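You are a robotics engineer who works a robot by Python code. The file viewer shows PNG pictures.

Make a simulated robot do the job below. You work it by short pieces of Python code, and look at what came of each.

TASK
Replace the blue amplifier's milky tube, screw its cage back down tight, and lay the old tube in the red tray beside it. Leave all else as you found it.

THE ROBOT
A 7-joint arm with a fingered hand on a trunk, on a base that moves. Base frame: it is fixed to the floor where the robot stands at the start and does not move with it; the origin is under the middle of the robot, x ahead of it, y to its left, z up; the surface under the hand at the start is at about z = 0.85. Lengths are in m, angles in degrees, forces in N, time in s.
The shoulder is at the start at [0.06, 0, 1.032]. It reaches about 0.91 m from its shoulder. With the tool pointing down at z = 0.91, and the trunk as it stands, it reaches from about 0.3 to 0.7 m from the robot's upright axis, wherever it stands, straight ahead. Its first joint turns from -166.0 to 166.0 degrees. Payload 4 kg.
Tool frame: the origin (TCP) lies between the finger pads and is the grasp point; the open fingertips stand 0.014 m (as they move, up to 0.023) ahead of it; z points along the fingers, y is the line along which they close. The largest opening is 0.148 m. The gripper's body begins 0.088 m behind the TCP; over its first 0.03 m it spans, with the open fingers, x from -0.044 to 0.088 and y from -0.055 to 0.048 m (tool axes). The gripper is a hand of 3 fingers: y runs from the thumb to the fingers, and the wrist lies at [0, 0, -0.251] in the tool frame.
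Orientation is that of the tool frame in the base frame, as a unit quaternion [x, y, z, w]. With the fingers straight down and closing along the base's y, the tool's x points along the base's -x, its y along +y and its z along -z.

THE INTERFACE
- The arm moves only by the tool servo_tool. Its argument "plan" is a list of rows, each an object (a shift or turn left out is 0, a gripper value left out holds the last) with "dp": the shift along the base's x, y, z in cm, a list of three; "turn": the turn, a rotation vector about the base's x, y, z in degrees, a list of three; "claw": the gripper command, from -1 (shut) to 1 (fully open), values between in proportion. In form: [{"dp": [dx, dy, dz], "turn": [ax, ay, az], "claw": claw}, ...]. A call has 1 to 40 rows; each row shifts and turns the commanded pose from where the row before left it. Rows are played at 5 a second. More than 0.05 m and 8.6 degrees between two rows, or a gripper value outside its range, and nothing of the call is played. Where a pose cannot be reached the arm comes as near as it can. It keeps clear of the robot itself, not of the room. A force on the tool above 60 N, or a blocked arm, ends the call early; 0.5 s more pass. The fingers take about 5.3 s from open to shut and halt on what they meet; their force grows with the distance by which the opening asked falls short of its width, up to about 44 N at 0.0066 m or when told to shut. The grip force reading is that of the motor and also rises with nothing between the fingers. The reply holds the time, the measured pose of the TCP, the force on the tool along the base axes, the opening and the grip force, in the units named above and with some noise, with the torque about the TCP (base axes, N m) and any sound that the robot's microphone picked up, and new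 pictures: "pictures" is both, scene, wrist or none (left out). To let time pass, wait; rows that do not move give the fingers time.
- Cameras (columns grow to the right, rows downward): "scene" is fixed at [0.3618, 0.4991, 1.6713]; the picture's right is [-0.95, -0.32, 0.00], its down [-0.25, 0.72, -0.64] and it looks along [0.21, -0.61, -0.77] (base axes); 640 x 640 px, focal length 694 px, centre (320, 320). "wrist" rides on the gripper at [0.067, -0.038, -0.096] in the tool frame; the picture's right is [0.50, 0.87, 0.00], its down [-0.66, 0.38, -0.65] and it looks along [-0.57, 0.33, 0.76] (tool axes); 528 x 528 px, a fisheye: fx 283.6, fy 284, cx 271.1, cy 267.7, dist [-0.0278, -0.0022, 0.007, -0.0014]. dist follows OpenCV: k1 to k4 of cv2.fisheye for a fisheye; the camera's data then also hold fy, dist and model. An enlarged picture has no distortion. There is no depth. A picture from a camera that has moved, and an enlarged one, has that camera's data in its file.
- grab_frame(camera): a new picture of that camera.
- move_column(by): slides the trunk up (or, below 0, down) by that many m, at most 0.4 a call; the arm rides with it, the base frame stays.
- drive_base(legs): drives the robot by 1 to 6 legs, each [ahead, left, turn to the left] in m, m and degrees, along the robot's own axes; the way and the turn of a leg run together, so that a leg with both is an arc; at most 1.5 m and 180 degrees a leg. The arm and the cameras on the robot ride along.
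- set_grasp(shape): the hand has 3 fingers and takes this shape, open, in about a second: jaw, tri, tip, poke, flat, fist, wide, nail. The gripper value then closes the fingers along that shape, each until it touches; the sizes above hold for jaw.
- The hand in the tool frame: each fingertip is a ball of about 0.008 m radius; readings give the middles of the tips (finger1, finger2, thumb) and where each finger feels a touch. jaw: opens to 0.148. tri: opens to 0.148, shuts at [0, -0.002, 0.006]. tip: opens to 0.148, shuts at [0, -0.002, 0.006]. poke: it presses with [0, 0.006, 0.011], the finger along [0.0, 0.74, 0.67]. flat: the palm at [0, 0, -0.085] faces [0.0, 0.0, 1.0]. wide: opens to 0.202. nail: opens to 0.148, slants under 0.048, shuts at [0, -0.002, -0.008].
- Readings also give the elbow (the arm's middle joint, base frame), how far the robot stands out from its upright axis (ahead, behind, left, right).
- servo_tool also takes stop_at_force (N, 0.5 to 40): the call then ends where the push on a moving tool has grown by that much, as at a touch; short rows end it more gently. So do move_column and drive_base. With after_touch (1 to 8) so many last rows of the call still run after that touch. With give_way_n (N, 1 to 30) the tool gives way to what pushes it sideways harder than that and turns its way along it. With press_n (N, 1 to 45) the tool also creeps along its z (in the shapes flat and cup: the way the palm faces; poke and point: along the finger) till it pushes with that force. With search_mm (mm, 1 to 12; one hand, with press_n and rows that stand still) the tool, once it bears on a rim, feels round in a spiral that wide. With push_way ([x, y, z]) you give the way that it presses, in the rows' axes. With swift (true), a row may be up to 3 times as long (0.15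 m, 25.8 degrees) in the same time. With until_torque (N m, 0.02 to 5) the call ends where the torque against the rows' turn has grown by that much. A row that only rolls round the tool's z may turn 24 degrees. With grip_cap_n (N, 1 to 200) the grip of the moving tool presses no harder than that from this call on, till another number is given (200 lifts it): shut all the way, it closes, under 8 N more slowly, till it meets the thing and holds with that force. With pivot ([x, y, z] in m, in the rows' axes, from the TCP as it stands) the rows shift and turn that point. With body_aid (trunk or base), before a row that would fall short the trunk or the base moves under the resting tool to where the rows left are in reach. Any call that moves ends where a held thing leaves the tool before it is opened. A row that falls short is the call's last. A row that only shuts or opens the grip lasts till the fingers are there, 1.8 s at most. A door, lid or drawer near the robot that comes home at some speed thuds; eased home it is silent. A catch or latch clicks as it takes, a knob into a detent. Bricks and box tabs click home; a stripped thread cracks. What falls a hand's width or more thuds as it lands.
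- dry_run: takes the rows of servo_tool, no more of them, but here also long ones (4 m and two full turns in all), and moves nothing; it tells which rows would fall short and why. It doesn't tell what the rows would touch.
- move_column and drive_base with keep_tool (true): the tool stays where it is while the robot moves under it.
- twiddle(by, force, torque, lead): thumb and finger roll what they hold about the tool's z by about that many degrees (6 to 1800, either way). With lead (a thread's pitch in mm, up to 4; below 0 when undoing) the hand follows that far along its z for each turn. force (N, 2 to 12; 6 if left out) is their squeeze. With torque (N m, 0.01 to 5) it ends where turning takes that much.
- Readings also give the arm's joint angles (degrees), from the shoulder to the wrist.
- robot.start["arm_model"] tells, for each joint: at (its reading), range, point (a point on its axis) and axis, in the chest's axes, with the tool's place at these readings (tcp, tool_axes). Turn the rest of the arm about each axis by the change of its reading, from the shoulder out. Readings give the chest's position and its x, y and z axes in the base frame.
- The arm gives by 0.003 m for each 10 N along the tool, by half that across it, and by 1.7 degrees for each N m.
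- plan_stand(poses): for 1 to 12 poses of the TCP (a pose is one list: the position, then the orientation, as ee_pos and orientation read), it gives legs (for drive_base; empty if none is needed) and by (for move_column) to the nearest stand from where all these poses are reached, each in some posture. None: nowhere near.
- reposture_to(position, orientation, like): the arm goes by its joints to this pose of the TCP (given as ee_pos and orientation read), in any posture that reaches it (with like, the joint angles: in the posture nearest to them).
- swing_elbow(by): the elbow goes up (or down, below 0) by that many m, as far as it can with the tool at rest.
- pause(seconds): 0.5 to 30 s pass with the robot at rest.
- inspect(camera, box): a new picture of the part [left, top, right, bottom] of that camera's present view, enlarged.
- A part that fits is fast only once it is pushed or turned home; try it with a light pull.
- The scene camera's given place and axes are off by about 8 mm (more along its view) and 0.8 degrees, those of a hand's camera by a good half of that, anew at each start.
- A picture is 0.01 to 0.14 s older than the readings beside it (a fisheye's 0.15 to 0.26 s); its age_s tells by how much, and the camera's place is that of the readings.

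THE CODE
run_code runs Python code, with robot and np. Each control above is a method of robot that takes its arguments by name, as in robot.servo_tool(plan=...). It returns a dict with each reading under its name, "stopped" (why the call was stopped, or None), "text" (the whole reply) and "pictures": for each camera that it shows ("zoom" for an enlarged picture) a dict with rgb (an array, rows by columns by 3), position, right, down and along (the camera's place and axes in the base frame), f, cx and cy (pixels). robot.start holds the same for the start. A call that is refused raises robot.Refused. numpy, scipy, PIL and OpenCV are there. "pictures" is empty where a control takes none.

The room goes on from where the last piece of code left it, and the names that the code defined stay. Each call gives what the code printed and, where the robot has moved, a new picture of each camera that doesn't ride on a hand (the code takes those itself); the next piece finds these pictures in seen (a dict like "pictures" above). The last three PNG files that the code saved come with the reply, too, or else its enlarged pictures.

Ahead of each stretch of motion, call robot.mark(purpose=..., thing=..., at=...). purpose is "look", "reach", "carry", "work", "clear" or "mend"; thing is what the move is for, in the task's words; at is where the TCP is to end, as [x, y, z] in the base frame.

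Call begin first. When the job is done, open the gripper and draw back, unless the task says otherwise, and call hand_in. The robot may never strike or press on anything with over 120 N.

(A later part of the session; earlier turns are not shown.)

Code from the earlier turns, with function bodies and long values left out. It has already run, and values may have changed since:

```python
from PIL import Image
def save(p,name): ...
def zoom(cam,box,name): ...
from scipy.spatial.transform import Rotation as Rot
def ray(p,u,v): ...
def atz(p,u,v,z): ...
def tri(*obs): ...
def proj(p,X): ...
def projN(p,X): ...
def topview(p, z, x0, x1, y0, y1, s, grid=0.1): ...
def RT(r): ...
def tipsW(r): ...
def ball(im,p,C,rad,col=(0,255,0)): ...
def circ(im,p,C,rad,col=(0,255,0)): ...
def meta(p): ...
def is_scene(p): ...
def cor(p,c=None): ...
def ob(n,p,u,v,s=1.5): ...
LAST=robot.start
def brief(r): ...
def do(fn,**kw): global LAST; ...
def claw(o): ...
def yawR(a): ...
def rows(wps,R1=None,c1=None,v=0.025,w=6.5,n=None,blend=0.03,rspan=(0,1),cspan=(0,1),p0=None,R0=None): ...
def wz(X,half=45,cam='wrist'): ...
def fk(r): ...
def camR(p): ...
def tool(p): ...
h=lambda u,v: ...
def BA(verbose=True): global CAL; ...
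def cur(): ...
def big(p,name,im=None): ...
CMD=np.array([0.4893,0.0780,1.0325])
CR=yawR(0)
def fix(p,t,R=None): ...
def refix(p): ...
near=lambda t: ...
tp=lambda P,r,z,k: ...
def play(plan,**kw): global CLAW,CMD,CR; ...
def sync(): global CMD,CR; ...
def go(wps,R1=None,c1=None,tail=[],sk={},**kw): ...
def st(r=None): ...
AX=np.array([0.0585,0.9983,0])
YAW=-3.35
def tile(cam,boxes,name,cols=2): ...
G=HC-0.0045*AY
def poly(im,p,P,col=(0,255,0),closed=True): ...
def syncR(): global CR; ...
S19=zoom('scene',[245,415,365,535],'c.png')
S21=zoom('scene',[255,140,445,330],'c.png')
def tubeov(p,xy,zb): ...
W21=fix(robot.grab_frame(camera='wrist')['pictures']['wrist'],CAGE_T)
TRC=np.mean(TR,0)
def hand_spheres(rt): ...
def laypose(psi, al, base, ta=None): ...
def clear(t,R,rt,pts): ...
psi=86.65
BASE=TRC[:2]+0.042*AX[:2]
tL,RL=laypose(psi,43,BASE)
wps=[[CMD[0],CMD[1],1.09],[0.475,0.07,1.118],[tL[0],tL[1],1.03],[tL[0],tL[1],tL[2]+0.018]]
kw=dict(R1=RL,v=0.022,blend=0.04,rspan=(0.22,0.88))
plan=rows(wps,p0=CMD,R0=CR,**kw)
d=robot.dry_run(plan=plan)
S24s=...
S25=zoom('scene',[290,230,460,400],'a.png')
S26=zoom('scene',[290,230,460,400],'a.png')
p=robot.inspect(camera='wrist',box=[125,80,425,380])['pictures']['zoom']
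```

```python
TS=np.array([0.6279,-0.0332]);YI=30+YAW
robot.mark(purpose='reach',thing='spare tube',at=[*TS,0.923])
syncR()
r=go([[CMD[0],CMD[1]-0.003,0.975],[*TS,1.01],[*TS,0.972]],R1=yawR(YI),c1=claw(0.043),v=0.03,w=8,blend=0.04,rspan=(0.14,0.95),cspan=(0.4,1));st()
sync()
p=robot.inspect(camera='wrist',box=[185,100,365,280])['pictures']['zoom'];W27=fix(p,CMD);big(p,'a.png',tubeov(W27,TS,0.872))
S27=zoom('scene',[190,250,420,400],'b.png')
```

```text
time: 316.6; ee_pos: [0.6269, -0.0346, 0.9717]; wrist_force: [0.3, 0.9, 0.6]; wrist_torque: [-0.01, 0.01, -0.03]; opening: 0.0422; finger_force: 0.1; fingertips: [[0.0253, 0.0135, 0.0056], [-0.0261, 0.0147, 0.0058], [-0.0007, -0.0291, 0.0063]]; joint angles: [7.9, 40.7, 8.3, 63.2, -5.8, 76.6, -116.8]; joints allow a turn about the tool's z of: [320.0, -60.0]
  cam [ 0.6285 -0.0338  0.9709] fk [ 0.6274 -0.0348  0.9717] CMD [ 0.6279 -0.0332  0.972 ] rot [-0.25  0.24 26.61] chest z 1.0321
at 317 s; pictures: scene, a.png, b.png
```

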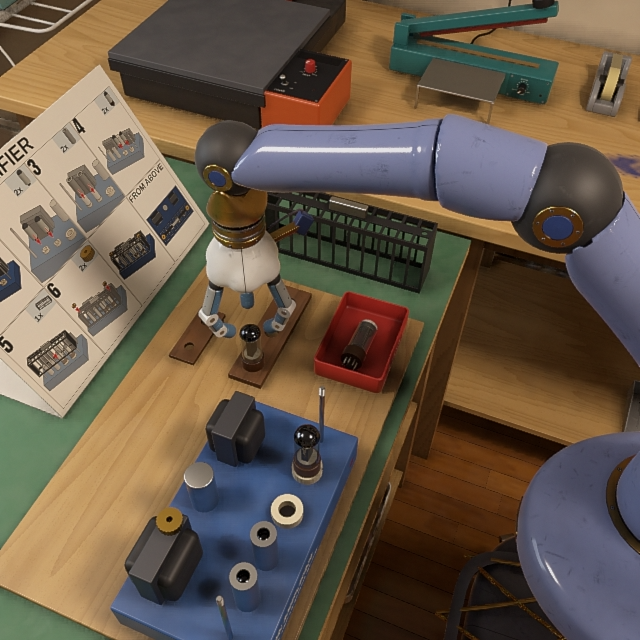

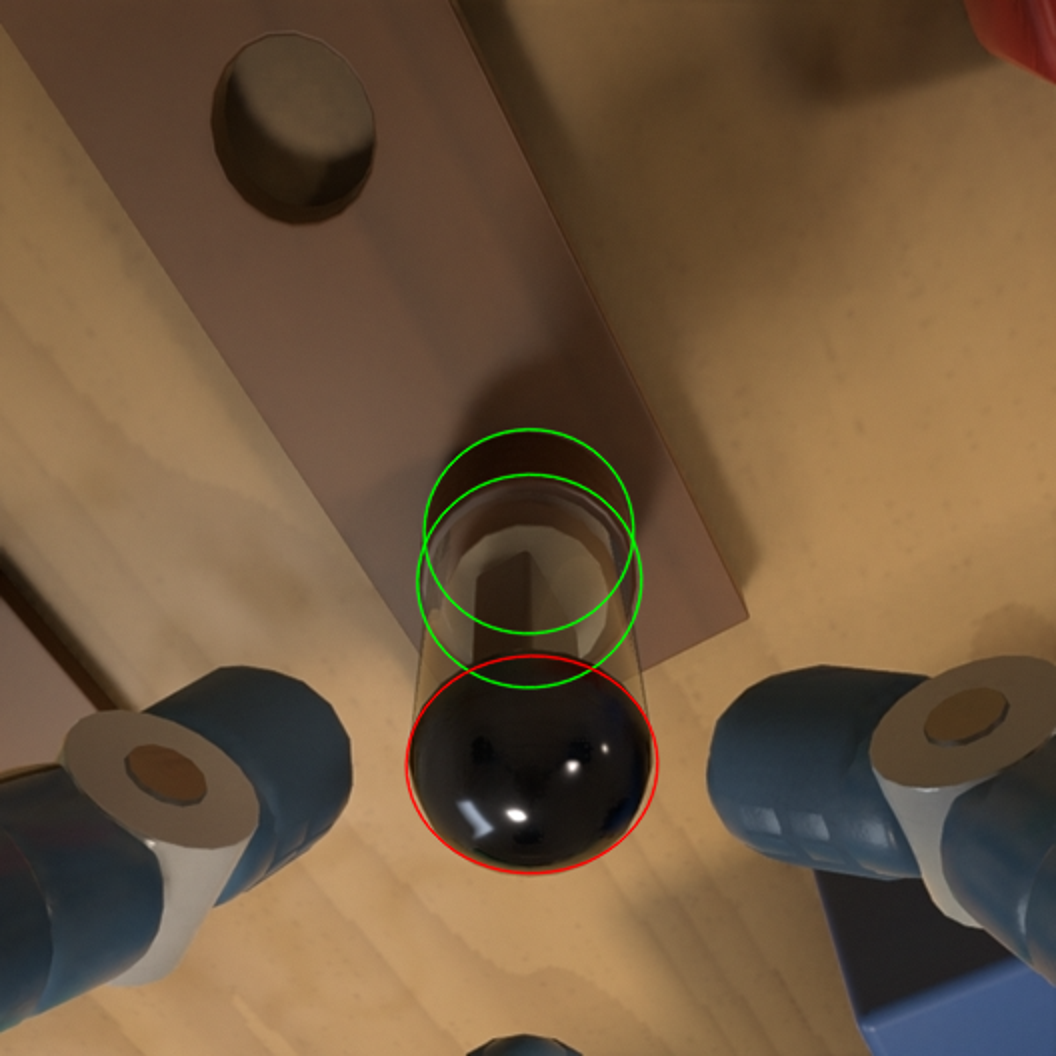

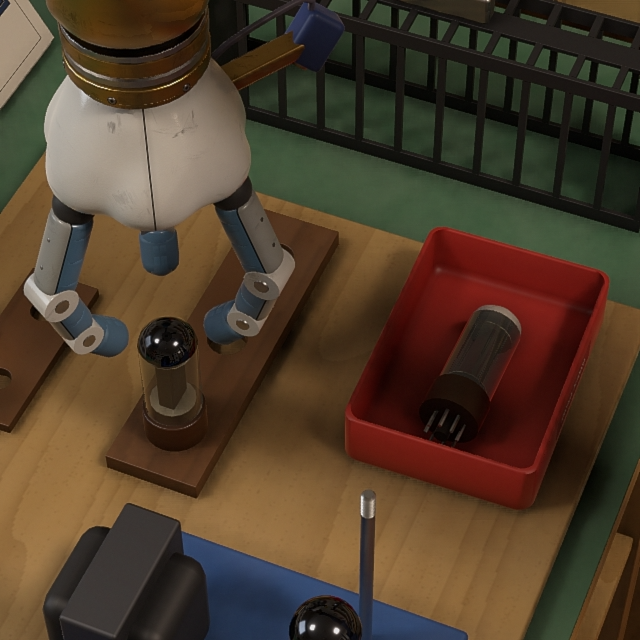

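```python
CR=Rot.from_rotvec([-0.15,0.15,0],degrees=True)*yawR(YI)
r=go([[*TS,0.9255]],R1=yawR(YI),c1=claw(0.039),v=0.012,tail=[{'claw':-1},{},{}],sk=dict(grip_cap_n=7));st()
a=robot.inspect(camera='wrist',box=[185,150,365,330])['pictures']['zoom'];W28=fix(a,CMD);R28=LAST
SK=np.array([0.4959,0.1802])
robot.mark(purpose='carry',thing='new tube, to the empty socket',at=[*SK,0.983])
r=play([{'dp':[0,0,0.2]},{'dp':[0,0,0.3]},{'dp':[0,0,0.2]},{},{}]);st()
b=robot.inspect(camera='wrist',box=[185,150,365,330])['pictures']['zoom']
Image.fromarray(np.hstack([a['rgb'],b['rgb']])).resize((1584,792),Image.BICUBIC).save('a.png')
S28=zoom('scene',[200,290,310,400],'b.png')
```

```text
time: 319.6; ee_pos: [0.6283, -0.0319, 0.9258]; wrist_force: [-0.2, 0.3, -0.4]; mean force: [0.29, -0.27, 0.16]; wrist_torque: [0.01, -0.04, 0.02]; opening: 0.0265; finger_force: 7.3; fingertips: [[0.018, 0.0101, 0.0058], [-0.0172, 0.0094, 0.0049], [0.0006, -0.019, 0.005]]; touch: [[0.0131, 0.0067, 0.0064], [-0.0104, 0.0068, 0.0052], [0.0009, -0.0145, 0.0049]]; joint angles: [7.9, 42.5, 8.3, 68.2, -6.2, 69.8, -116.1]; joints allow a turn about the tool's z of: [320.0, -70.0]
  cam [ 0.6266 -0.0313  0.925 ] fk [ 0.6276 -0.0326  0.9262] CMD [ 0.6279 -0.0332  0.9255] rot [-0.2   0.25 26.68] chest z 1.0321
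time: 320.7; ee_pos: [0.6281, -0.0323, 0.9319]; wrist_force: [0.7, -0.3, -1.4]; mean force: [0.56, 0.09, -0.46]; wrist_torque: [0.01, 0.0, -0.05]; opening: 0.0265; finger_force: 7.2; fingertips: [[0.018, 0.0101, 0.0058], [-0.0172, 0.0094, 0.0049], [0.0006, -0.019, 0.005]]; touch: [[0.0132, 0.0065, 0.0064], [-0.0106, 0.0072, 0.0051], [0.0011, -0.0138, 0.0052]]; joint angles: [7.9, 42.3, 8.4, 67.5, -6.2, 70.8, -116.2]; joints allow a turn about the tool's z of: [320.0, -70.0]
  cam [ 0.6277 -0.031   0.9315] fk [ 0.6277 -0.0323  0.9321] CMD [ 0.6279 -0.0332  0.9325] rot [-0.1   0.23 26.59] chest z 1.0321
at 321 s; pictures: scene, a.png, b.png
```

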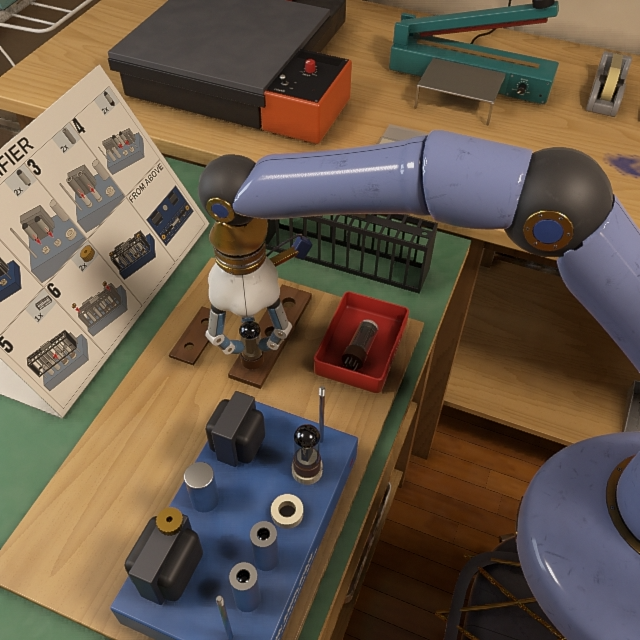

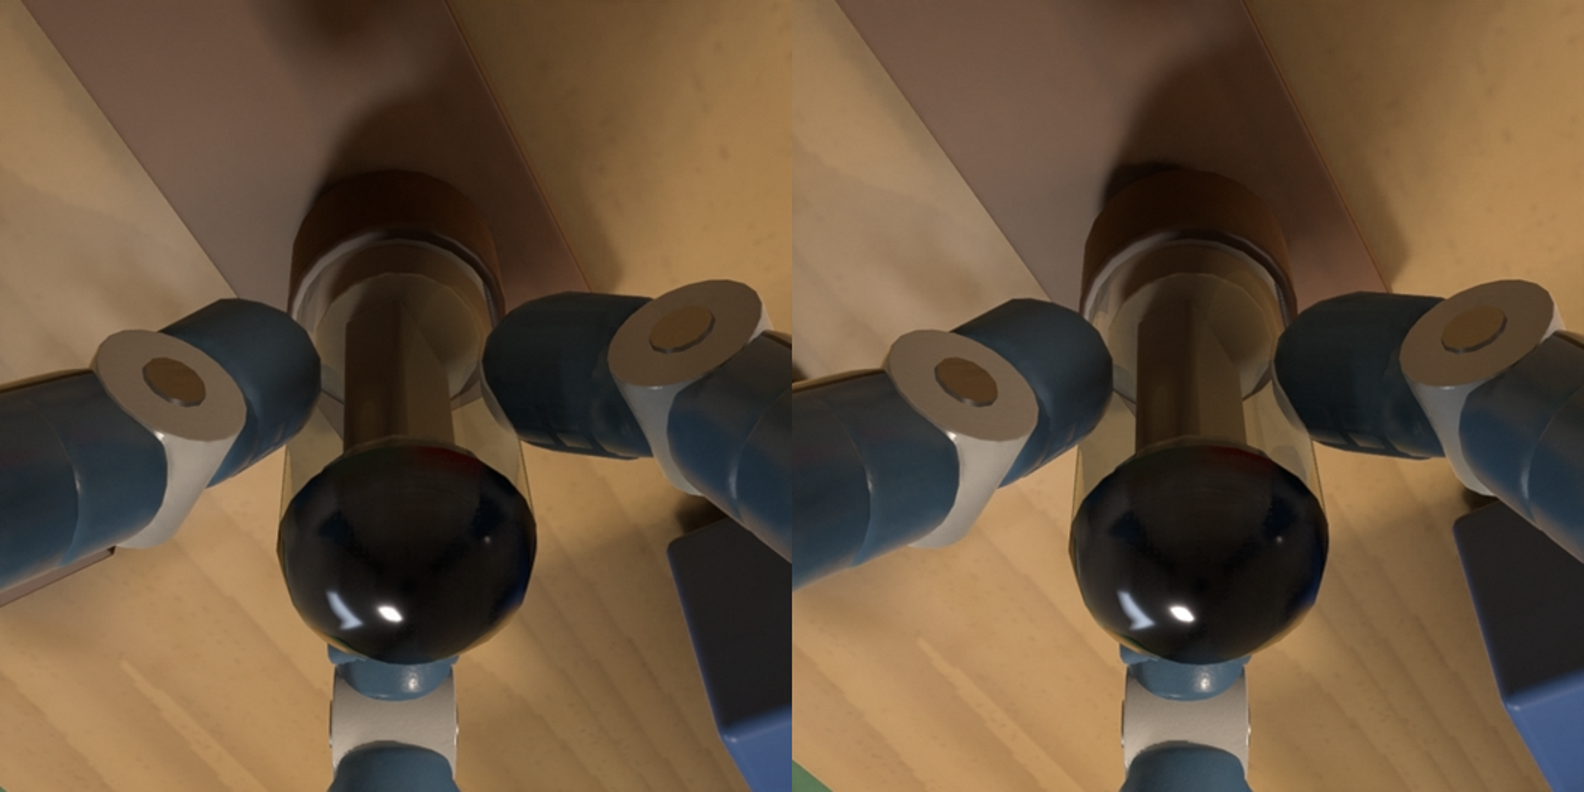

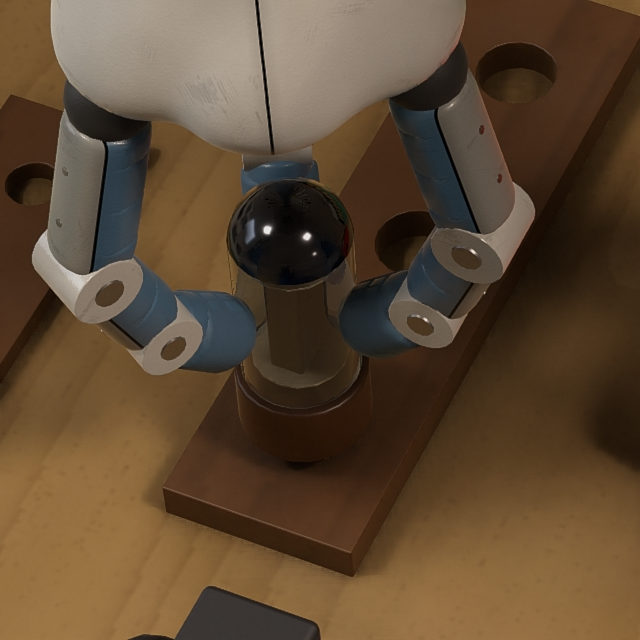

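```python
CMD=CMD+[0,0.001,0]
r=go([[CMD[0],CMD[1],1.085],[*SK,1.09],[*SK,1.003]],v=0.024,blend=0.04);st()
a=robot.inspect(camera='wrist',box=[225,145,325,245])['pictures']['zoom'];big(a,'a.png');W29=a
S29=zoom('scene',[245,440,335,530],'b.png');big(S29,'b.png')
```

```text
time: 326.3; ee_pos: [0.4963, 0.1811, 1.0038]; wrist_force: [-0.2, -0.5, 0.0]; wrist_torque: [0.01, 0.0, 0.02]; opening: 0.0267; finger_force: 6.8; fingertips: [[0.018, 0.0101, 0.0058], [-0.0172, 0.0094, 0.0049], [0.0006, -0.019, 0.005]]; touch: [[0.0133, 0.0067, 0.0052], [-0.011, 0.007, 0.0045], [0.0017, -0.014, 0.0049]]; joint angles: [-12.9, 21.7, 12.7, 88.8, -5.1, 70.3, -90.1]; joints allow a turn about the tool's z of: [280.0, -90.0]
  cam [0.4962 0.1816 1.0042] fk [0.4955 0.18   1.0046] CMD [0.4959 0.1802 1.003 ] rot [-0.1   0.17 26.6 ] chest z 1.0326
at 326 s; pictures: scene, a.png, b.png
```

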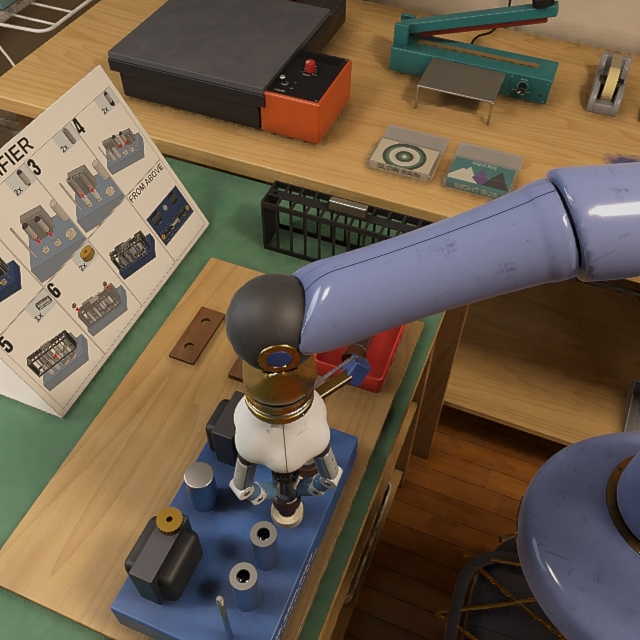

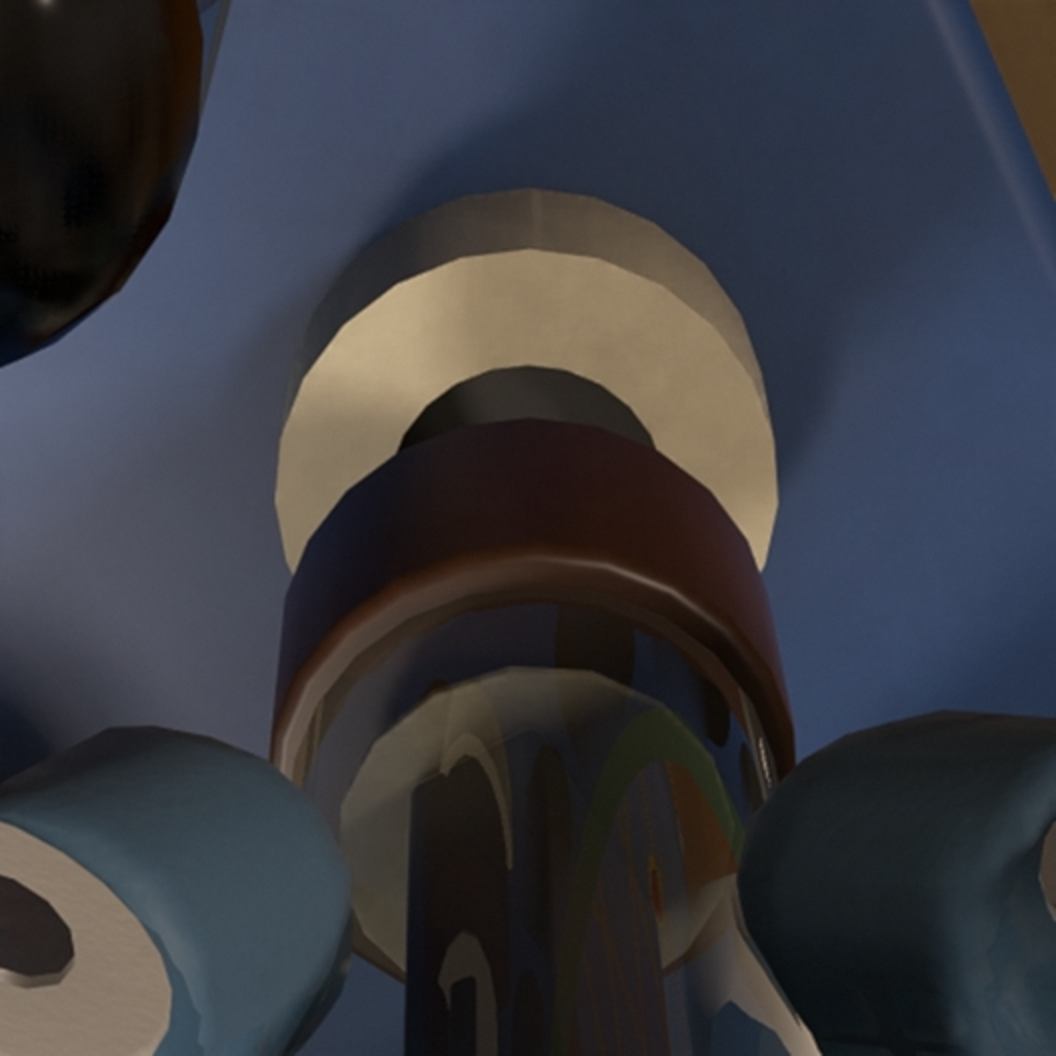

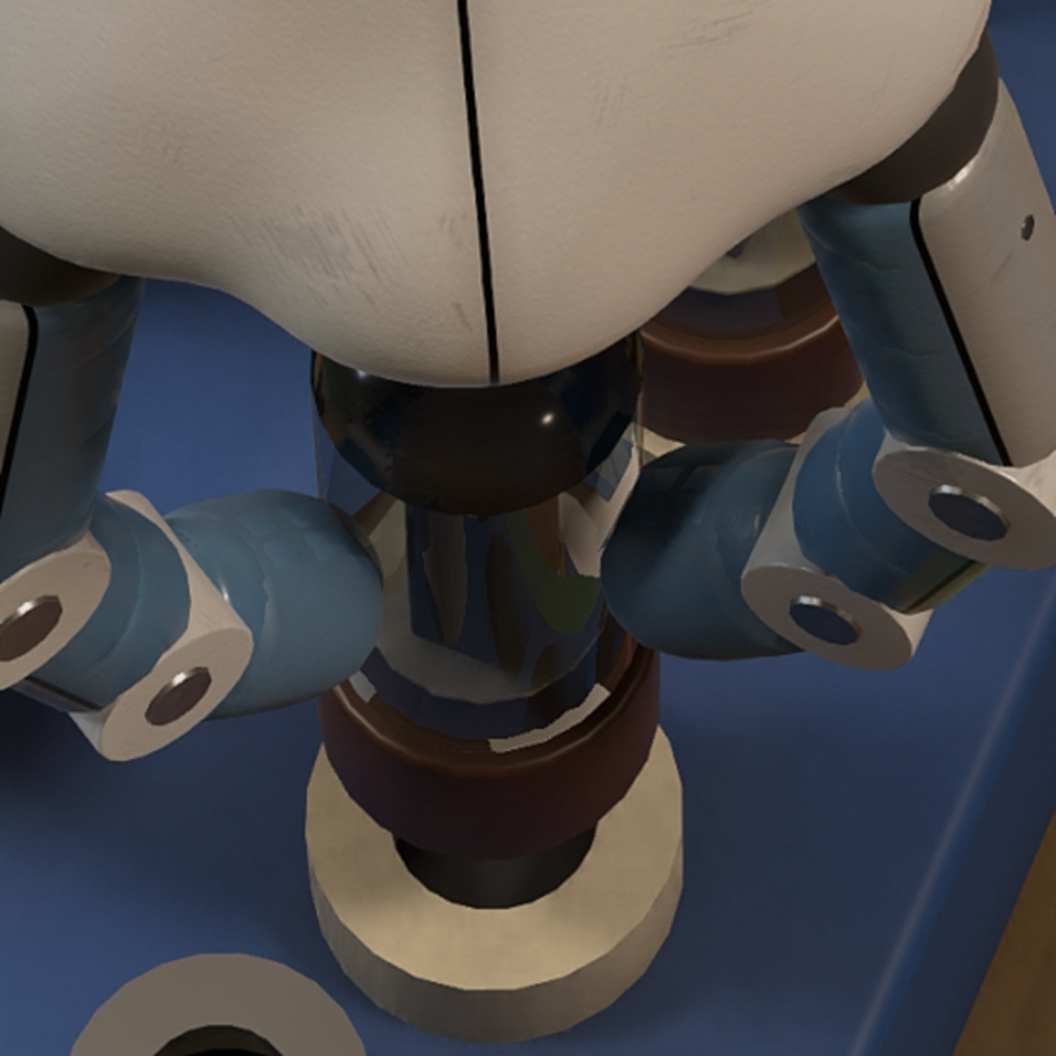

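```python
sync()
robot.mark(purpose='work',thing='press the new tube into its socket',at=[*SK,0.982])
r=play([{'dp':[0,-0.01,-0.25]}]*3+[{'dp':[0,0,-0.12]}]*14,stop_at_force=4);st()
a=robot.inspect(camera='wrist',box=[225,145,325,245])['pictures']['zoom'];big(a,'a.png')
S30=zoom('scene',[245,415,365,535],'b.png');Image.fromarray(np.hstack([S19['rgb'],S30['rgb']])).save('b.png')
```

```text
time: 330.5; ee_pos: [0.4957, 0.1793, 0.981]; wrist_force: [-0.1, 0.2, -0.4]; wrist_torque: [0.01, 0.0, 0.0]; opening: 0.0268; finger_force: 7.1; fingertips: [[0.0178, 0.0101, 0.0053], [-0.0172, 0.0094, 0.0049], [0.0006, -0.019, 0.005]]; touch: [[0.0129, 0.0074, 0.0052], [-0.0116, 0.0071, 0.0055], [0.0012, -0.0146, 0.0059]]; joint angles: [-12.9, 22.9, 12.6, 91.4, -5.4, 66.6, -89.9]; joints allow a turn about the tool's z of: [310.0, -90.0]; heard: snap; stopped in row 17: the force on the tool changed by as much as was asked; the commanded pose now lies on the row's line, as far along as the tool got
  cam [0.4965 0.1821 0.9812] fk [0.4957 0.1801 0.9804] CMD [0.4959 0.1804 0.9808] rot [-0.1   0.09 26.66] chest z 1.0325
at 330 s; pictures: scene, a.png, b.png
```

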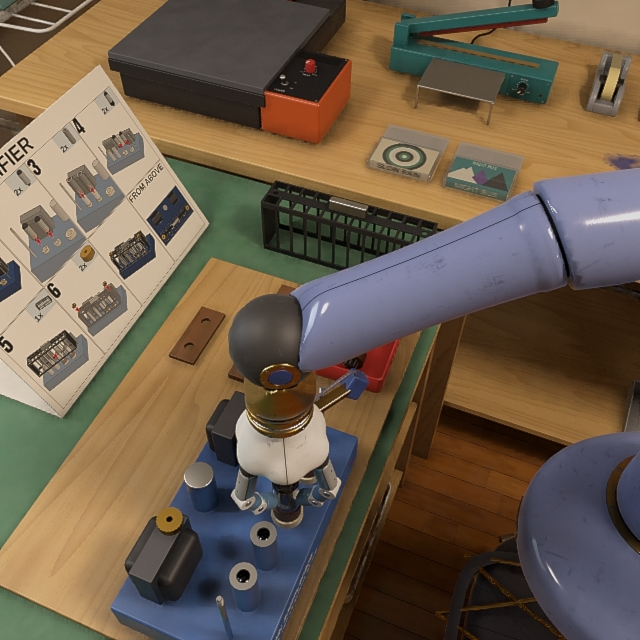

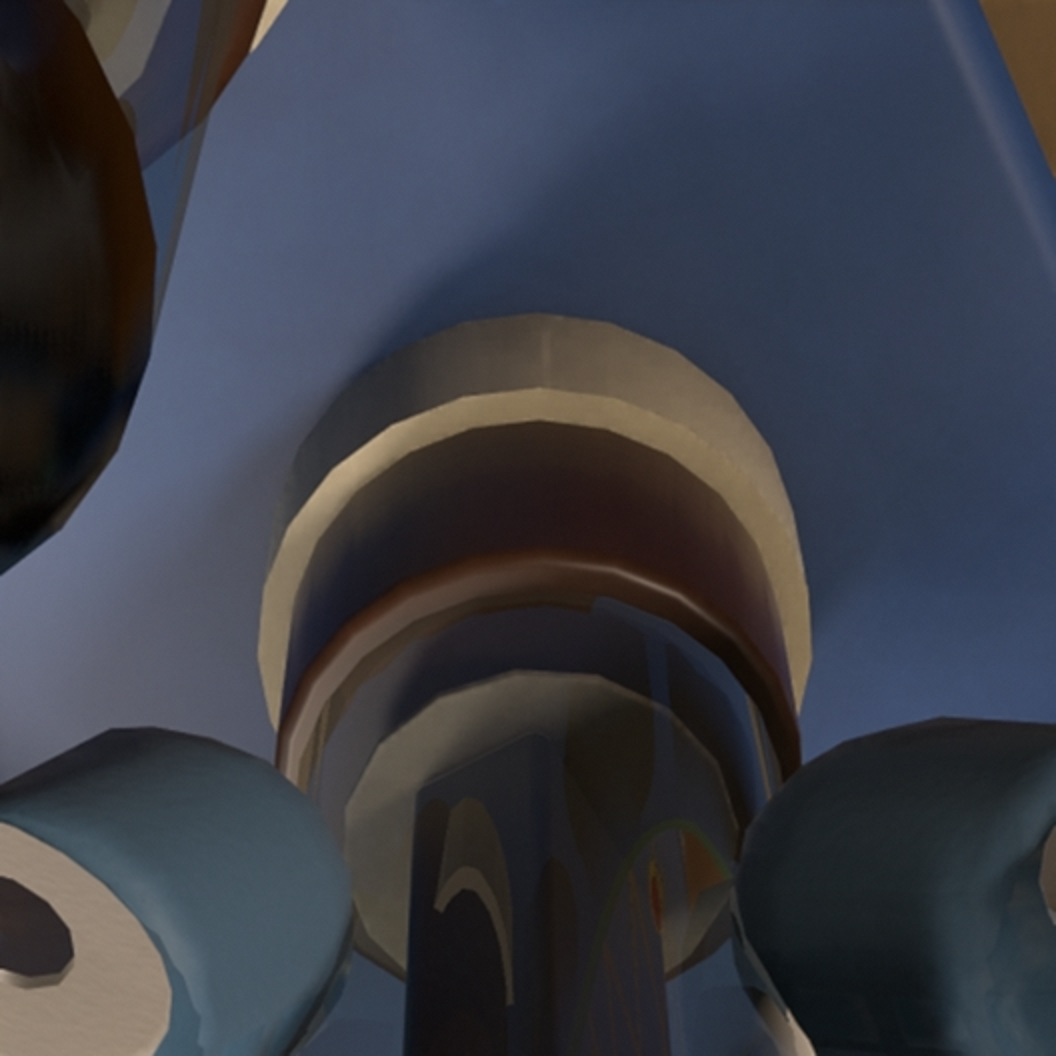

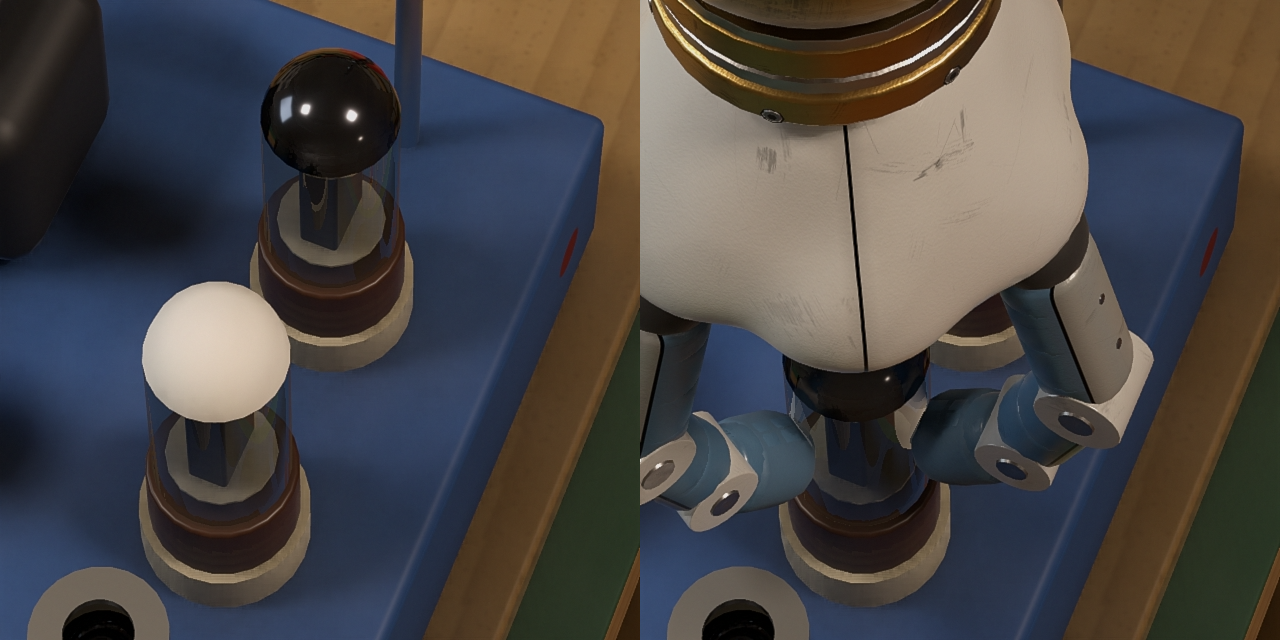

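```python
robot.mark(purpose='work',thing='check the new tube with a light pull',at=[*SK,0.983])
r=play([{'dp':[0,0,0.1]},{'dp':[0,0,0.1]},{},{},{}]);st()
a=robot.inspect(camera='wrist',box=[225,145,325,245])['pictures']['zoom'];save(a,'a.png')
# the parked cage, from the pictures taken when it was let go
hA=atz(cor(S21),571,314.5,0.9515);hB=atz(cor(S21),69,177,0.9515);print(hA,hB,(hA+hB)/2,np.linalg.norm(hA-hB),np.degrees(np.arctan2(*(hB-hA)[1::-1])))
big(W21,'b.png')
```

```text
time: 331.5; ee_pos: [0.4963, 0.1805, 0.9815]; wrist_force: [0.9, 1.0, -4.7]; mean force: [1.07, 0.45, -4.57]; wrist_torque: [0.05, -0.02, -0.03]; opening: 0.0268; finger_force: 6.9; fingertips: [[0.0178, 0.0101, 0.0053], [-0.018, 0.0091, 0.0057], [0.0006, -0.019, 0.005]]; touch: [[0.0125, 0.0067, 0.0054], [-0.0121, 0.0078, 0.006], [0.0016, -0.0139, 0.0047]]; joint angles: [-12.9, 22.7, 12.7, 91.5, -5.4, 66.6, -89.9]; joints allow a turn about the tool's z of: [310.0, -90.0]
  cam [0.4962 0.1821 0.9817] fk [0.4954 0.1806 0.9813] CMD [0.4959 0.1804 0.9828] rot [-0.1   0.07 26.66] chest z 1.0325
[ 0.4512 -0.2882  0.9515] [ 0.6957 -0.3025  0.9515] [ 0.5734 -0.2954  0.9515] 0.2449065128522834 -3.363864150092695
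at 332 s; pictures: scene, a.png, b.png
```

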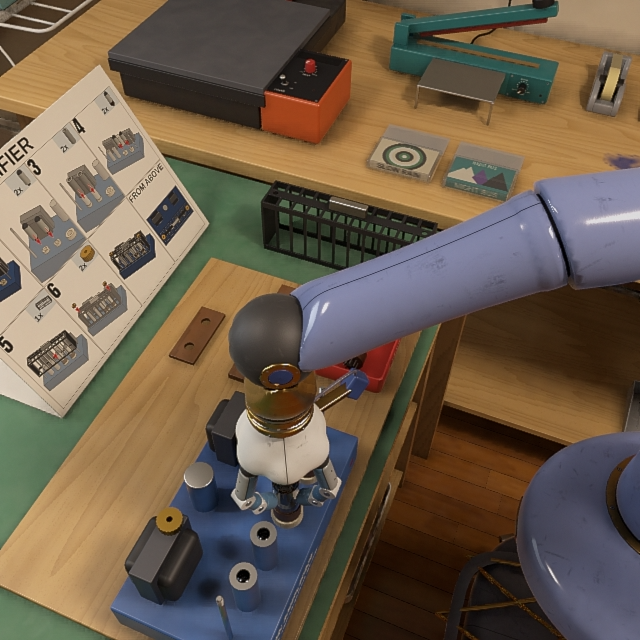

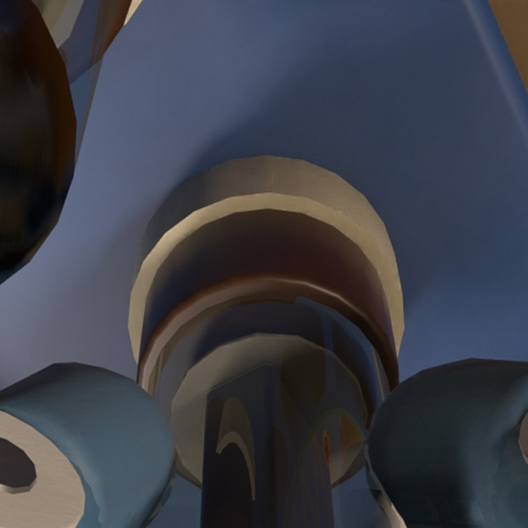

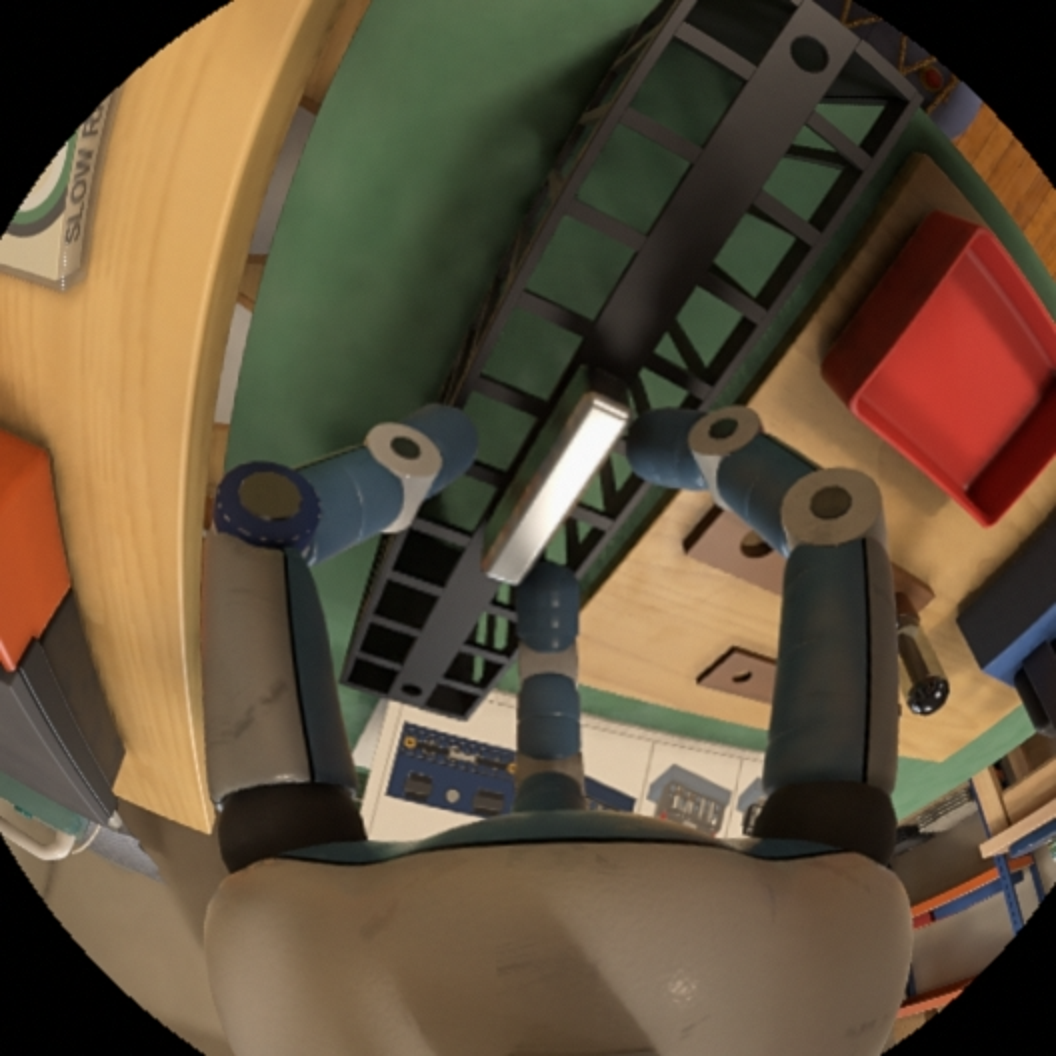

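```python
a=tri((cor(W21),*h(808,53)),(cor(S21),571,314.5));b=tri((cor(W21),*h(411,690)),(cor(S21),69,177));print(a,b)
CC=(a[0]+b[0])/2;G2=CC+0.006*AX;print(G2)
robot.mark(purpose='clear',thing='new tube',at=[*SK,1.07])
r=play([{'dp':[0,0,-0.12]},{'claw':claw(0.04)}]);sync()
robot.mark(purpose='reach',thing='cage handle',at=[G2[0],G2[1],0.968])
r=go([[CMD[0],CMD[1],1.085],[0.53,-0.05,1.08],[G2[0],G2[1],1.03],[G2[0],G2[1],0.972]],R1=yawR(-4.5),v=0.036,blend=0.035,rspan=(0.2,0.85));st()
p=robot.inspect(camera='wrist',box=[185,160,365,340])['pictures']['zoom'];big(p,'a.png')
S31=zoom('scene',[245,415,365,535],'b.png');Image.fromarray(np.hstack([S19['rgb'],S31['rgb']])).save('b.png')
```

```text
(array([ 0.4516, -0.2898,  0.9499]), [0.00017003076608821372, 0.00017003076608820134]) (array([ 0.6954, -0.3025,  0.9505]), [0.0009247163313195884, 0.000924716331319742])
[ 0.5738 -0.2902  0.9502]
time: 338.2; ee_pos: [0.5743, -0.2918, 0.9735]; wrist_force: [0.3, 0.0, -0.3]; wrist_torque: [0.03, -0.05, 0.0]; opening: 0.0409; finger_force: 0.0; fingertips: [[0.0247, 0.0136, 0.006], [-0.0231, 0.0146, 0.0066], [0.0005, -0.0276, 0.0067]]; joint angles: [28.5, 46.0, -2.3, 53.4, 1.6, 81.0, -115.6]; joints allow a turn about the tool's z of: [310.0, -60.0]
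  cam [ 0.575  -0.2893  0.9721] fk [ 0.5735 -0.2917  0.972 ] CMD [ 0.5738 -0.2902  0.972 ] rot [ 0.1   0.38 -4.68] chest z 1.0326
at 338 s; pictures: scene, a.png, b.png
```

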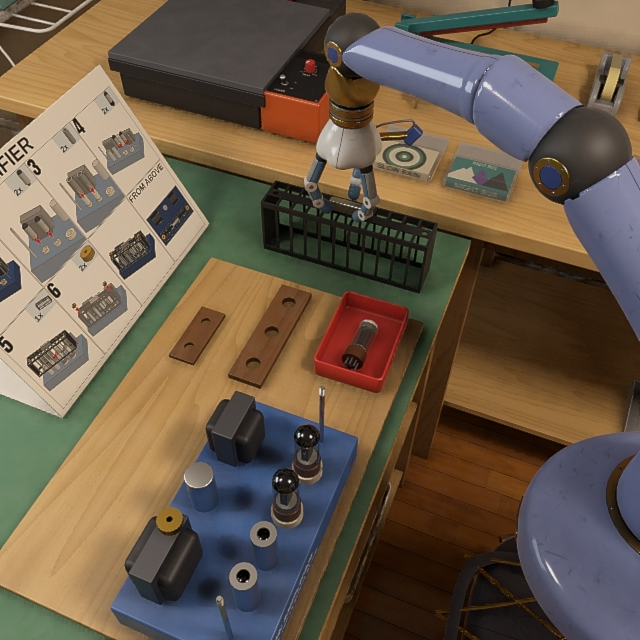

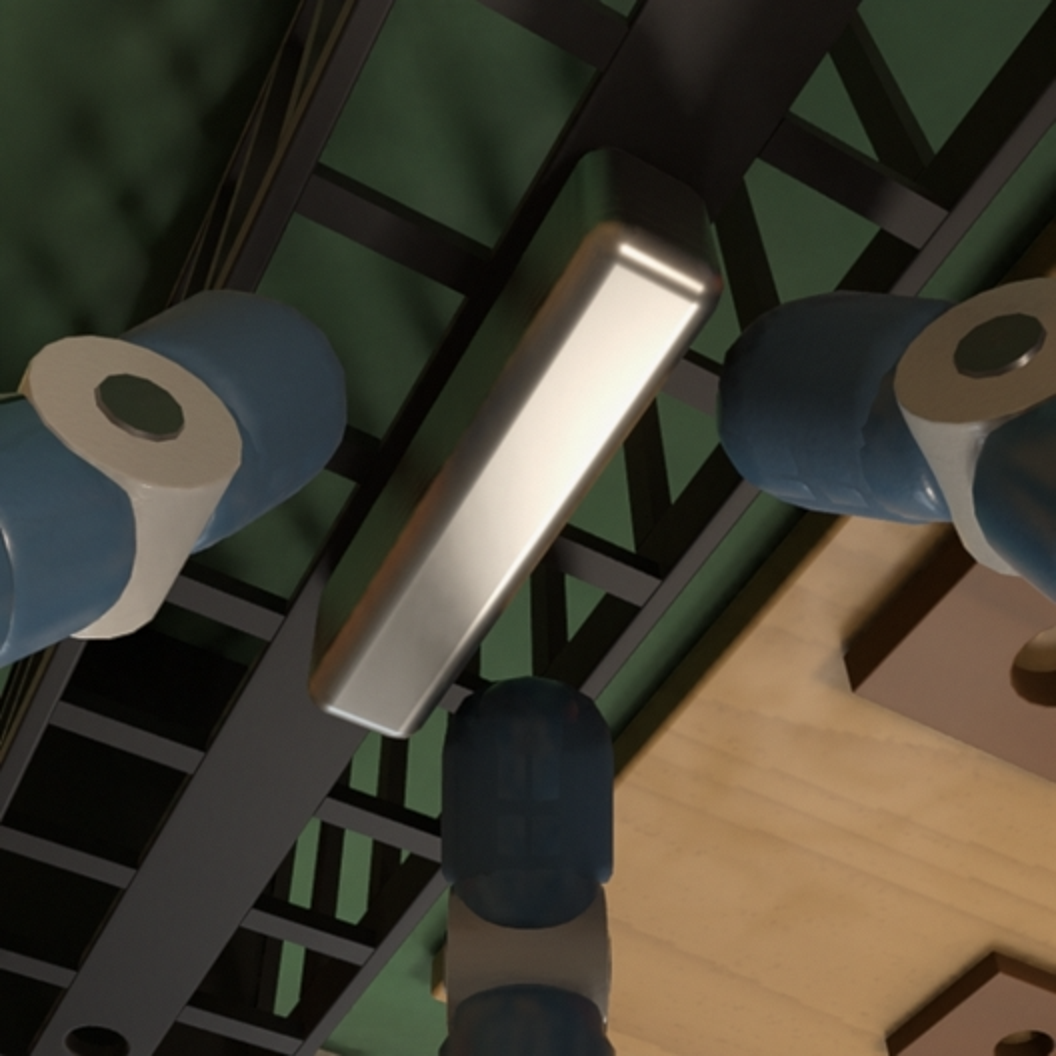

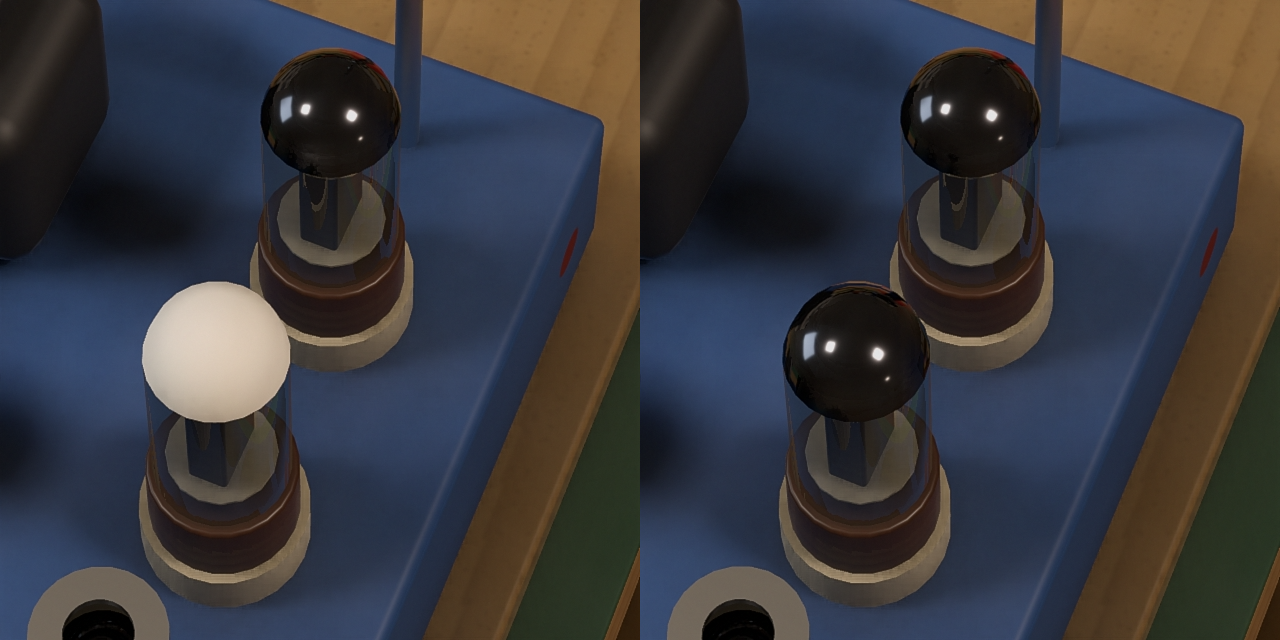

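```python
sync()
r=play([{'dp':[0,0.04,-0.25],'turn':[0,-0.2,0]},{'dp':[0,0.04,-0.2]},{'dp':[0,0,-0.08]},{'claw':-1},{},{},{}],grip_cap_n=14);st()
robot.mark(purpose='carry',thing='cage, back onto the amplifier',at=[G[0],G[1],1.035])
r=play([{'dp':[0,0,0.2]},{'dp':[0,0,0.35]},{'dp':[0,0,0.35]},{'dp':[0,0,0.2]},{},{}]);st()
p=robot.inspect(camera='wrist',box=[185,160,365,340])['pictures']['zoom'];big(p,'a.png')
p=robot.grab_frame(camera='wrist')['pictures']['wrist'];big(p,'b.png');sync();W32=fix(p,CMD)
S32=zoom('scene',[255,140,445,330],'c.png')
```

```text
time: 341.5; ee_pos: [0.5741, -0.2917, 0.9672]; wrist_force: [0.4, 0.6, -0.1]; mean force: [0.63, 0.26, -0.16]; wrist_torque: [-0.01, 0.01, -0.06]; opening: 0.0147; finger_force: 14.3; fingertips: [[0.0069, 0.0047, 0.0038], [-0.0035, 0.0049, 0.005], [-0.0005, -0.0197, 0.0049]]; touch: [-, [-0.001, 0.0019, 0.0053], [0.0, -0.014, 0.0048]]; joint angles: [28.3, 45.6, -2.2, 55.1, 1.6, 79.3, -115.5]; joints allow a turn about the tool's z of: [310.0, -60.0]
  cam [ 0.5749 -0.2901  0.9656] fk [ 0.5747 -0.2894  0.9663] CMD [ 0.5741 -0.2903  0.9671] rot [-0.03  0.11 -4.71] chest z 1.0325
time: 342.8; ee_pos: [0.5752, -0.2911, 0.9758]; wrist_force: [-0.2, -0.5, -3.0]; mean force: [-0.02, -0.09, -2.72]; wrist_torque: [0.03, 0.02, 0.0]; opening: 0.0147; finger_force: 13.9; fingertips: [[0.0069, 0.0047, 0.0038], [-0.0035, 0.0049, 0.005], [-0.0005, -0.0197, 0.0049]]; touch: [-, [-0.0012, 0.0013, 0.0054], [-0.0008, -0.0141, 0.0051]]; joint angles: [28.4, 45.4, -2.2, 53.6, 1.6, 81.0, -115.5]; joints allow a turn about the tool's z of: [310.0, -60.0]
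  cam [ 0.5748 -0.29    0.9764] fk [ 0.5743 -0.2901  0.9768] CMD [ 0.5741 -0.2903  0.9781] rot [-0.02  0.09 -4.71] chest z 1.0325
at 343 s; pictures: scene, a.png, b.png, c.png
```

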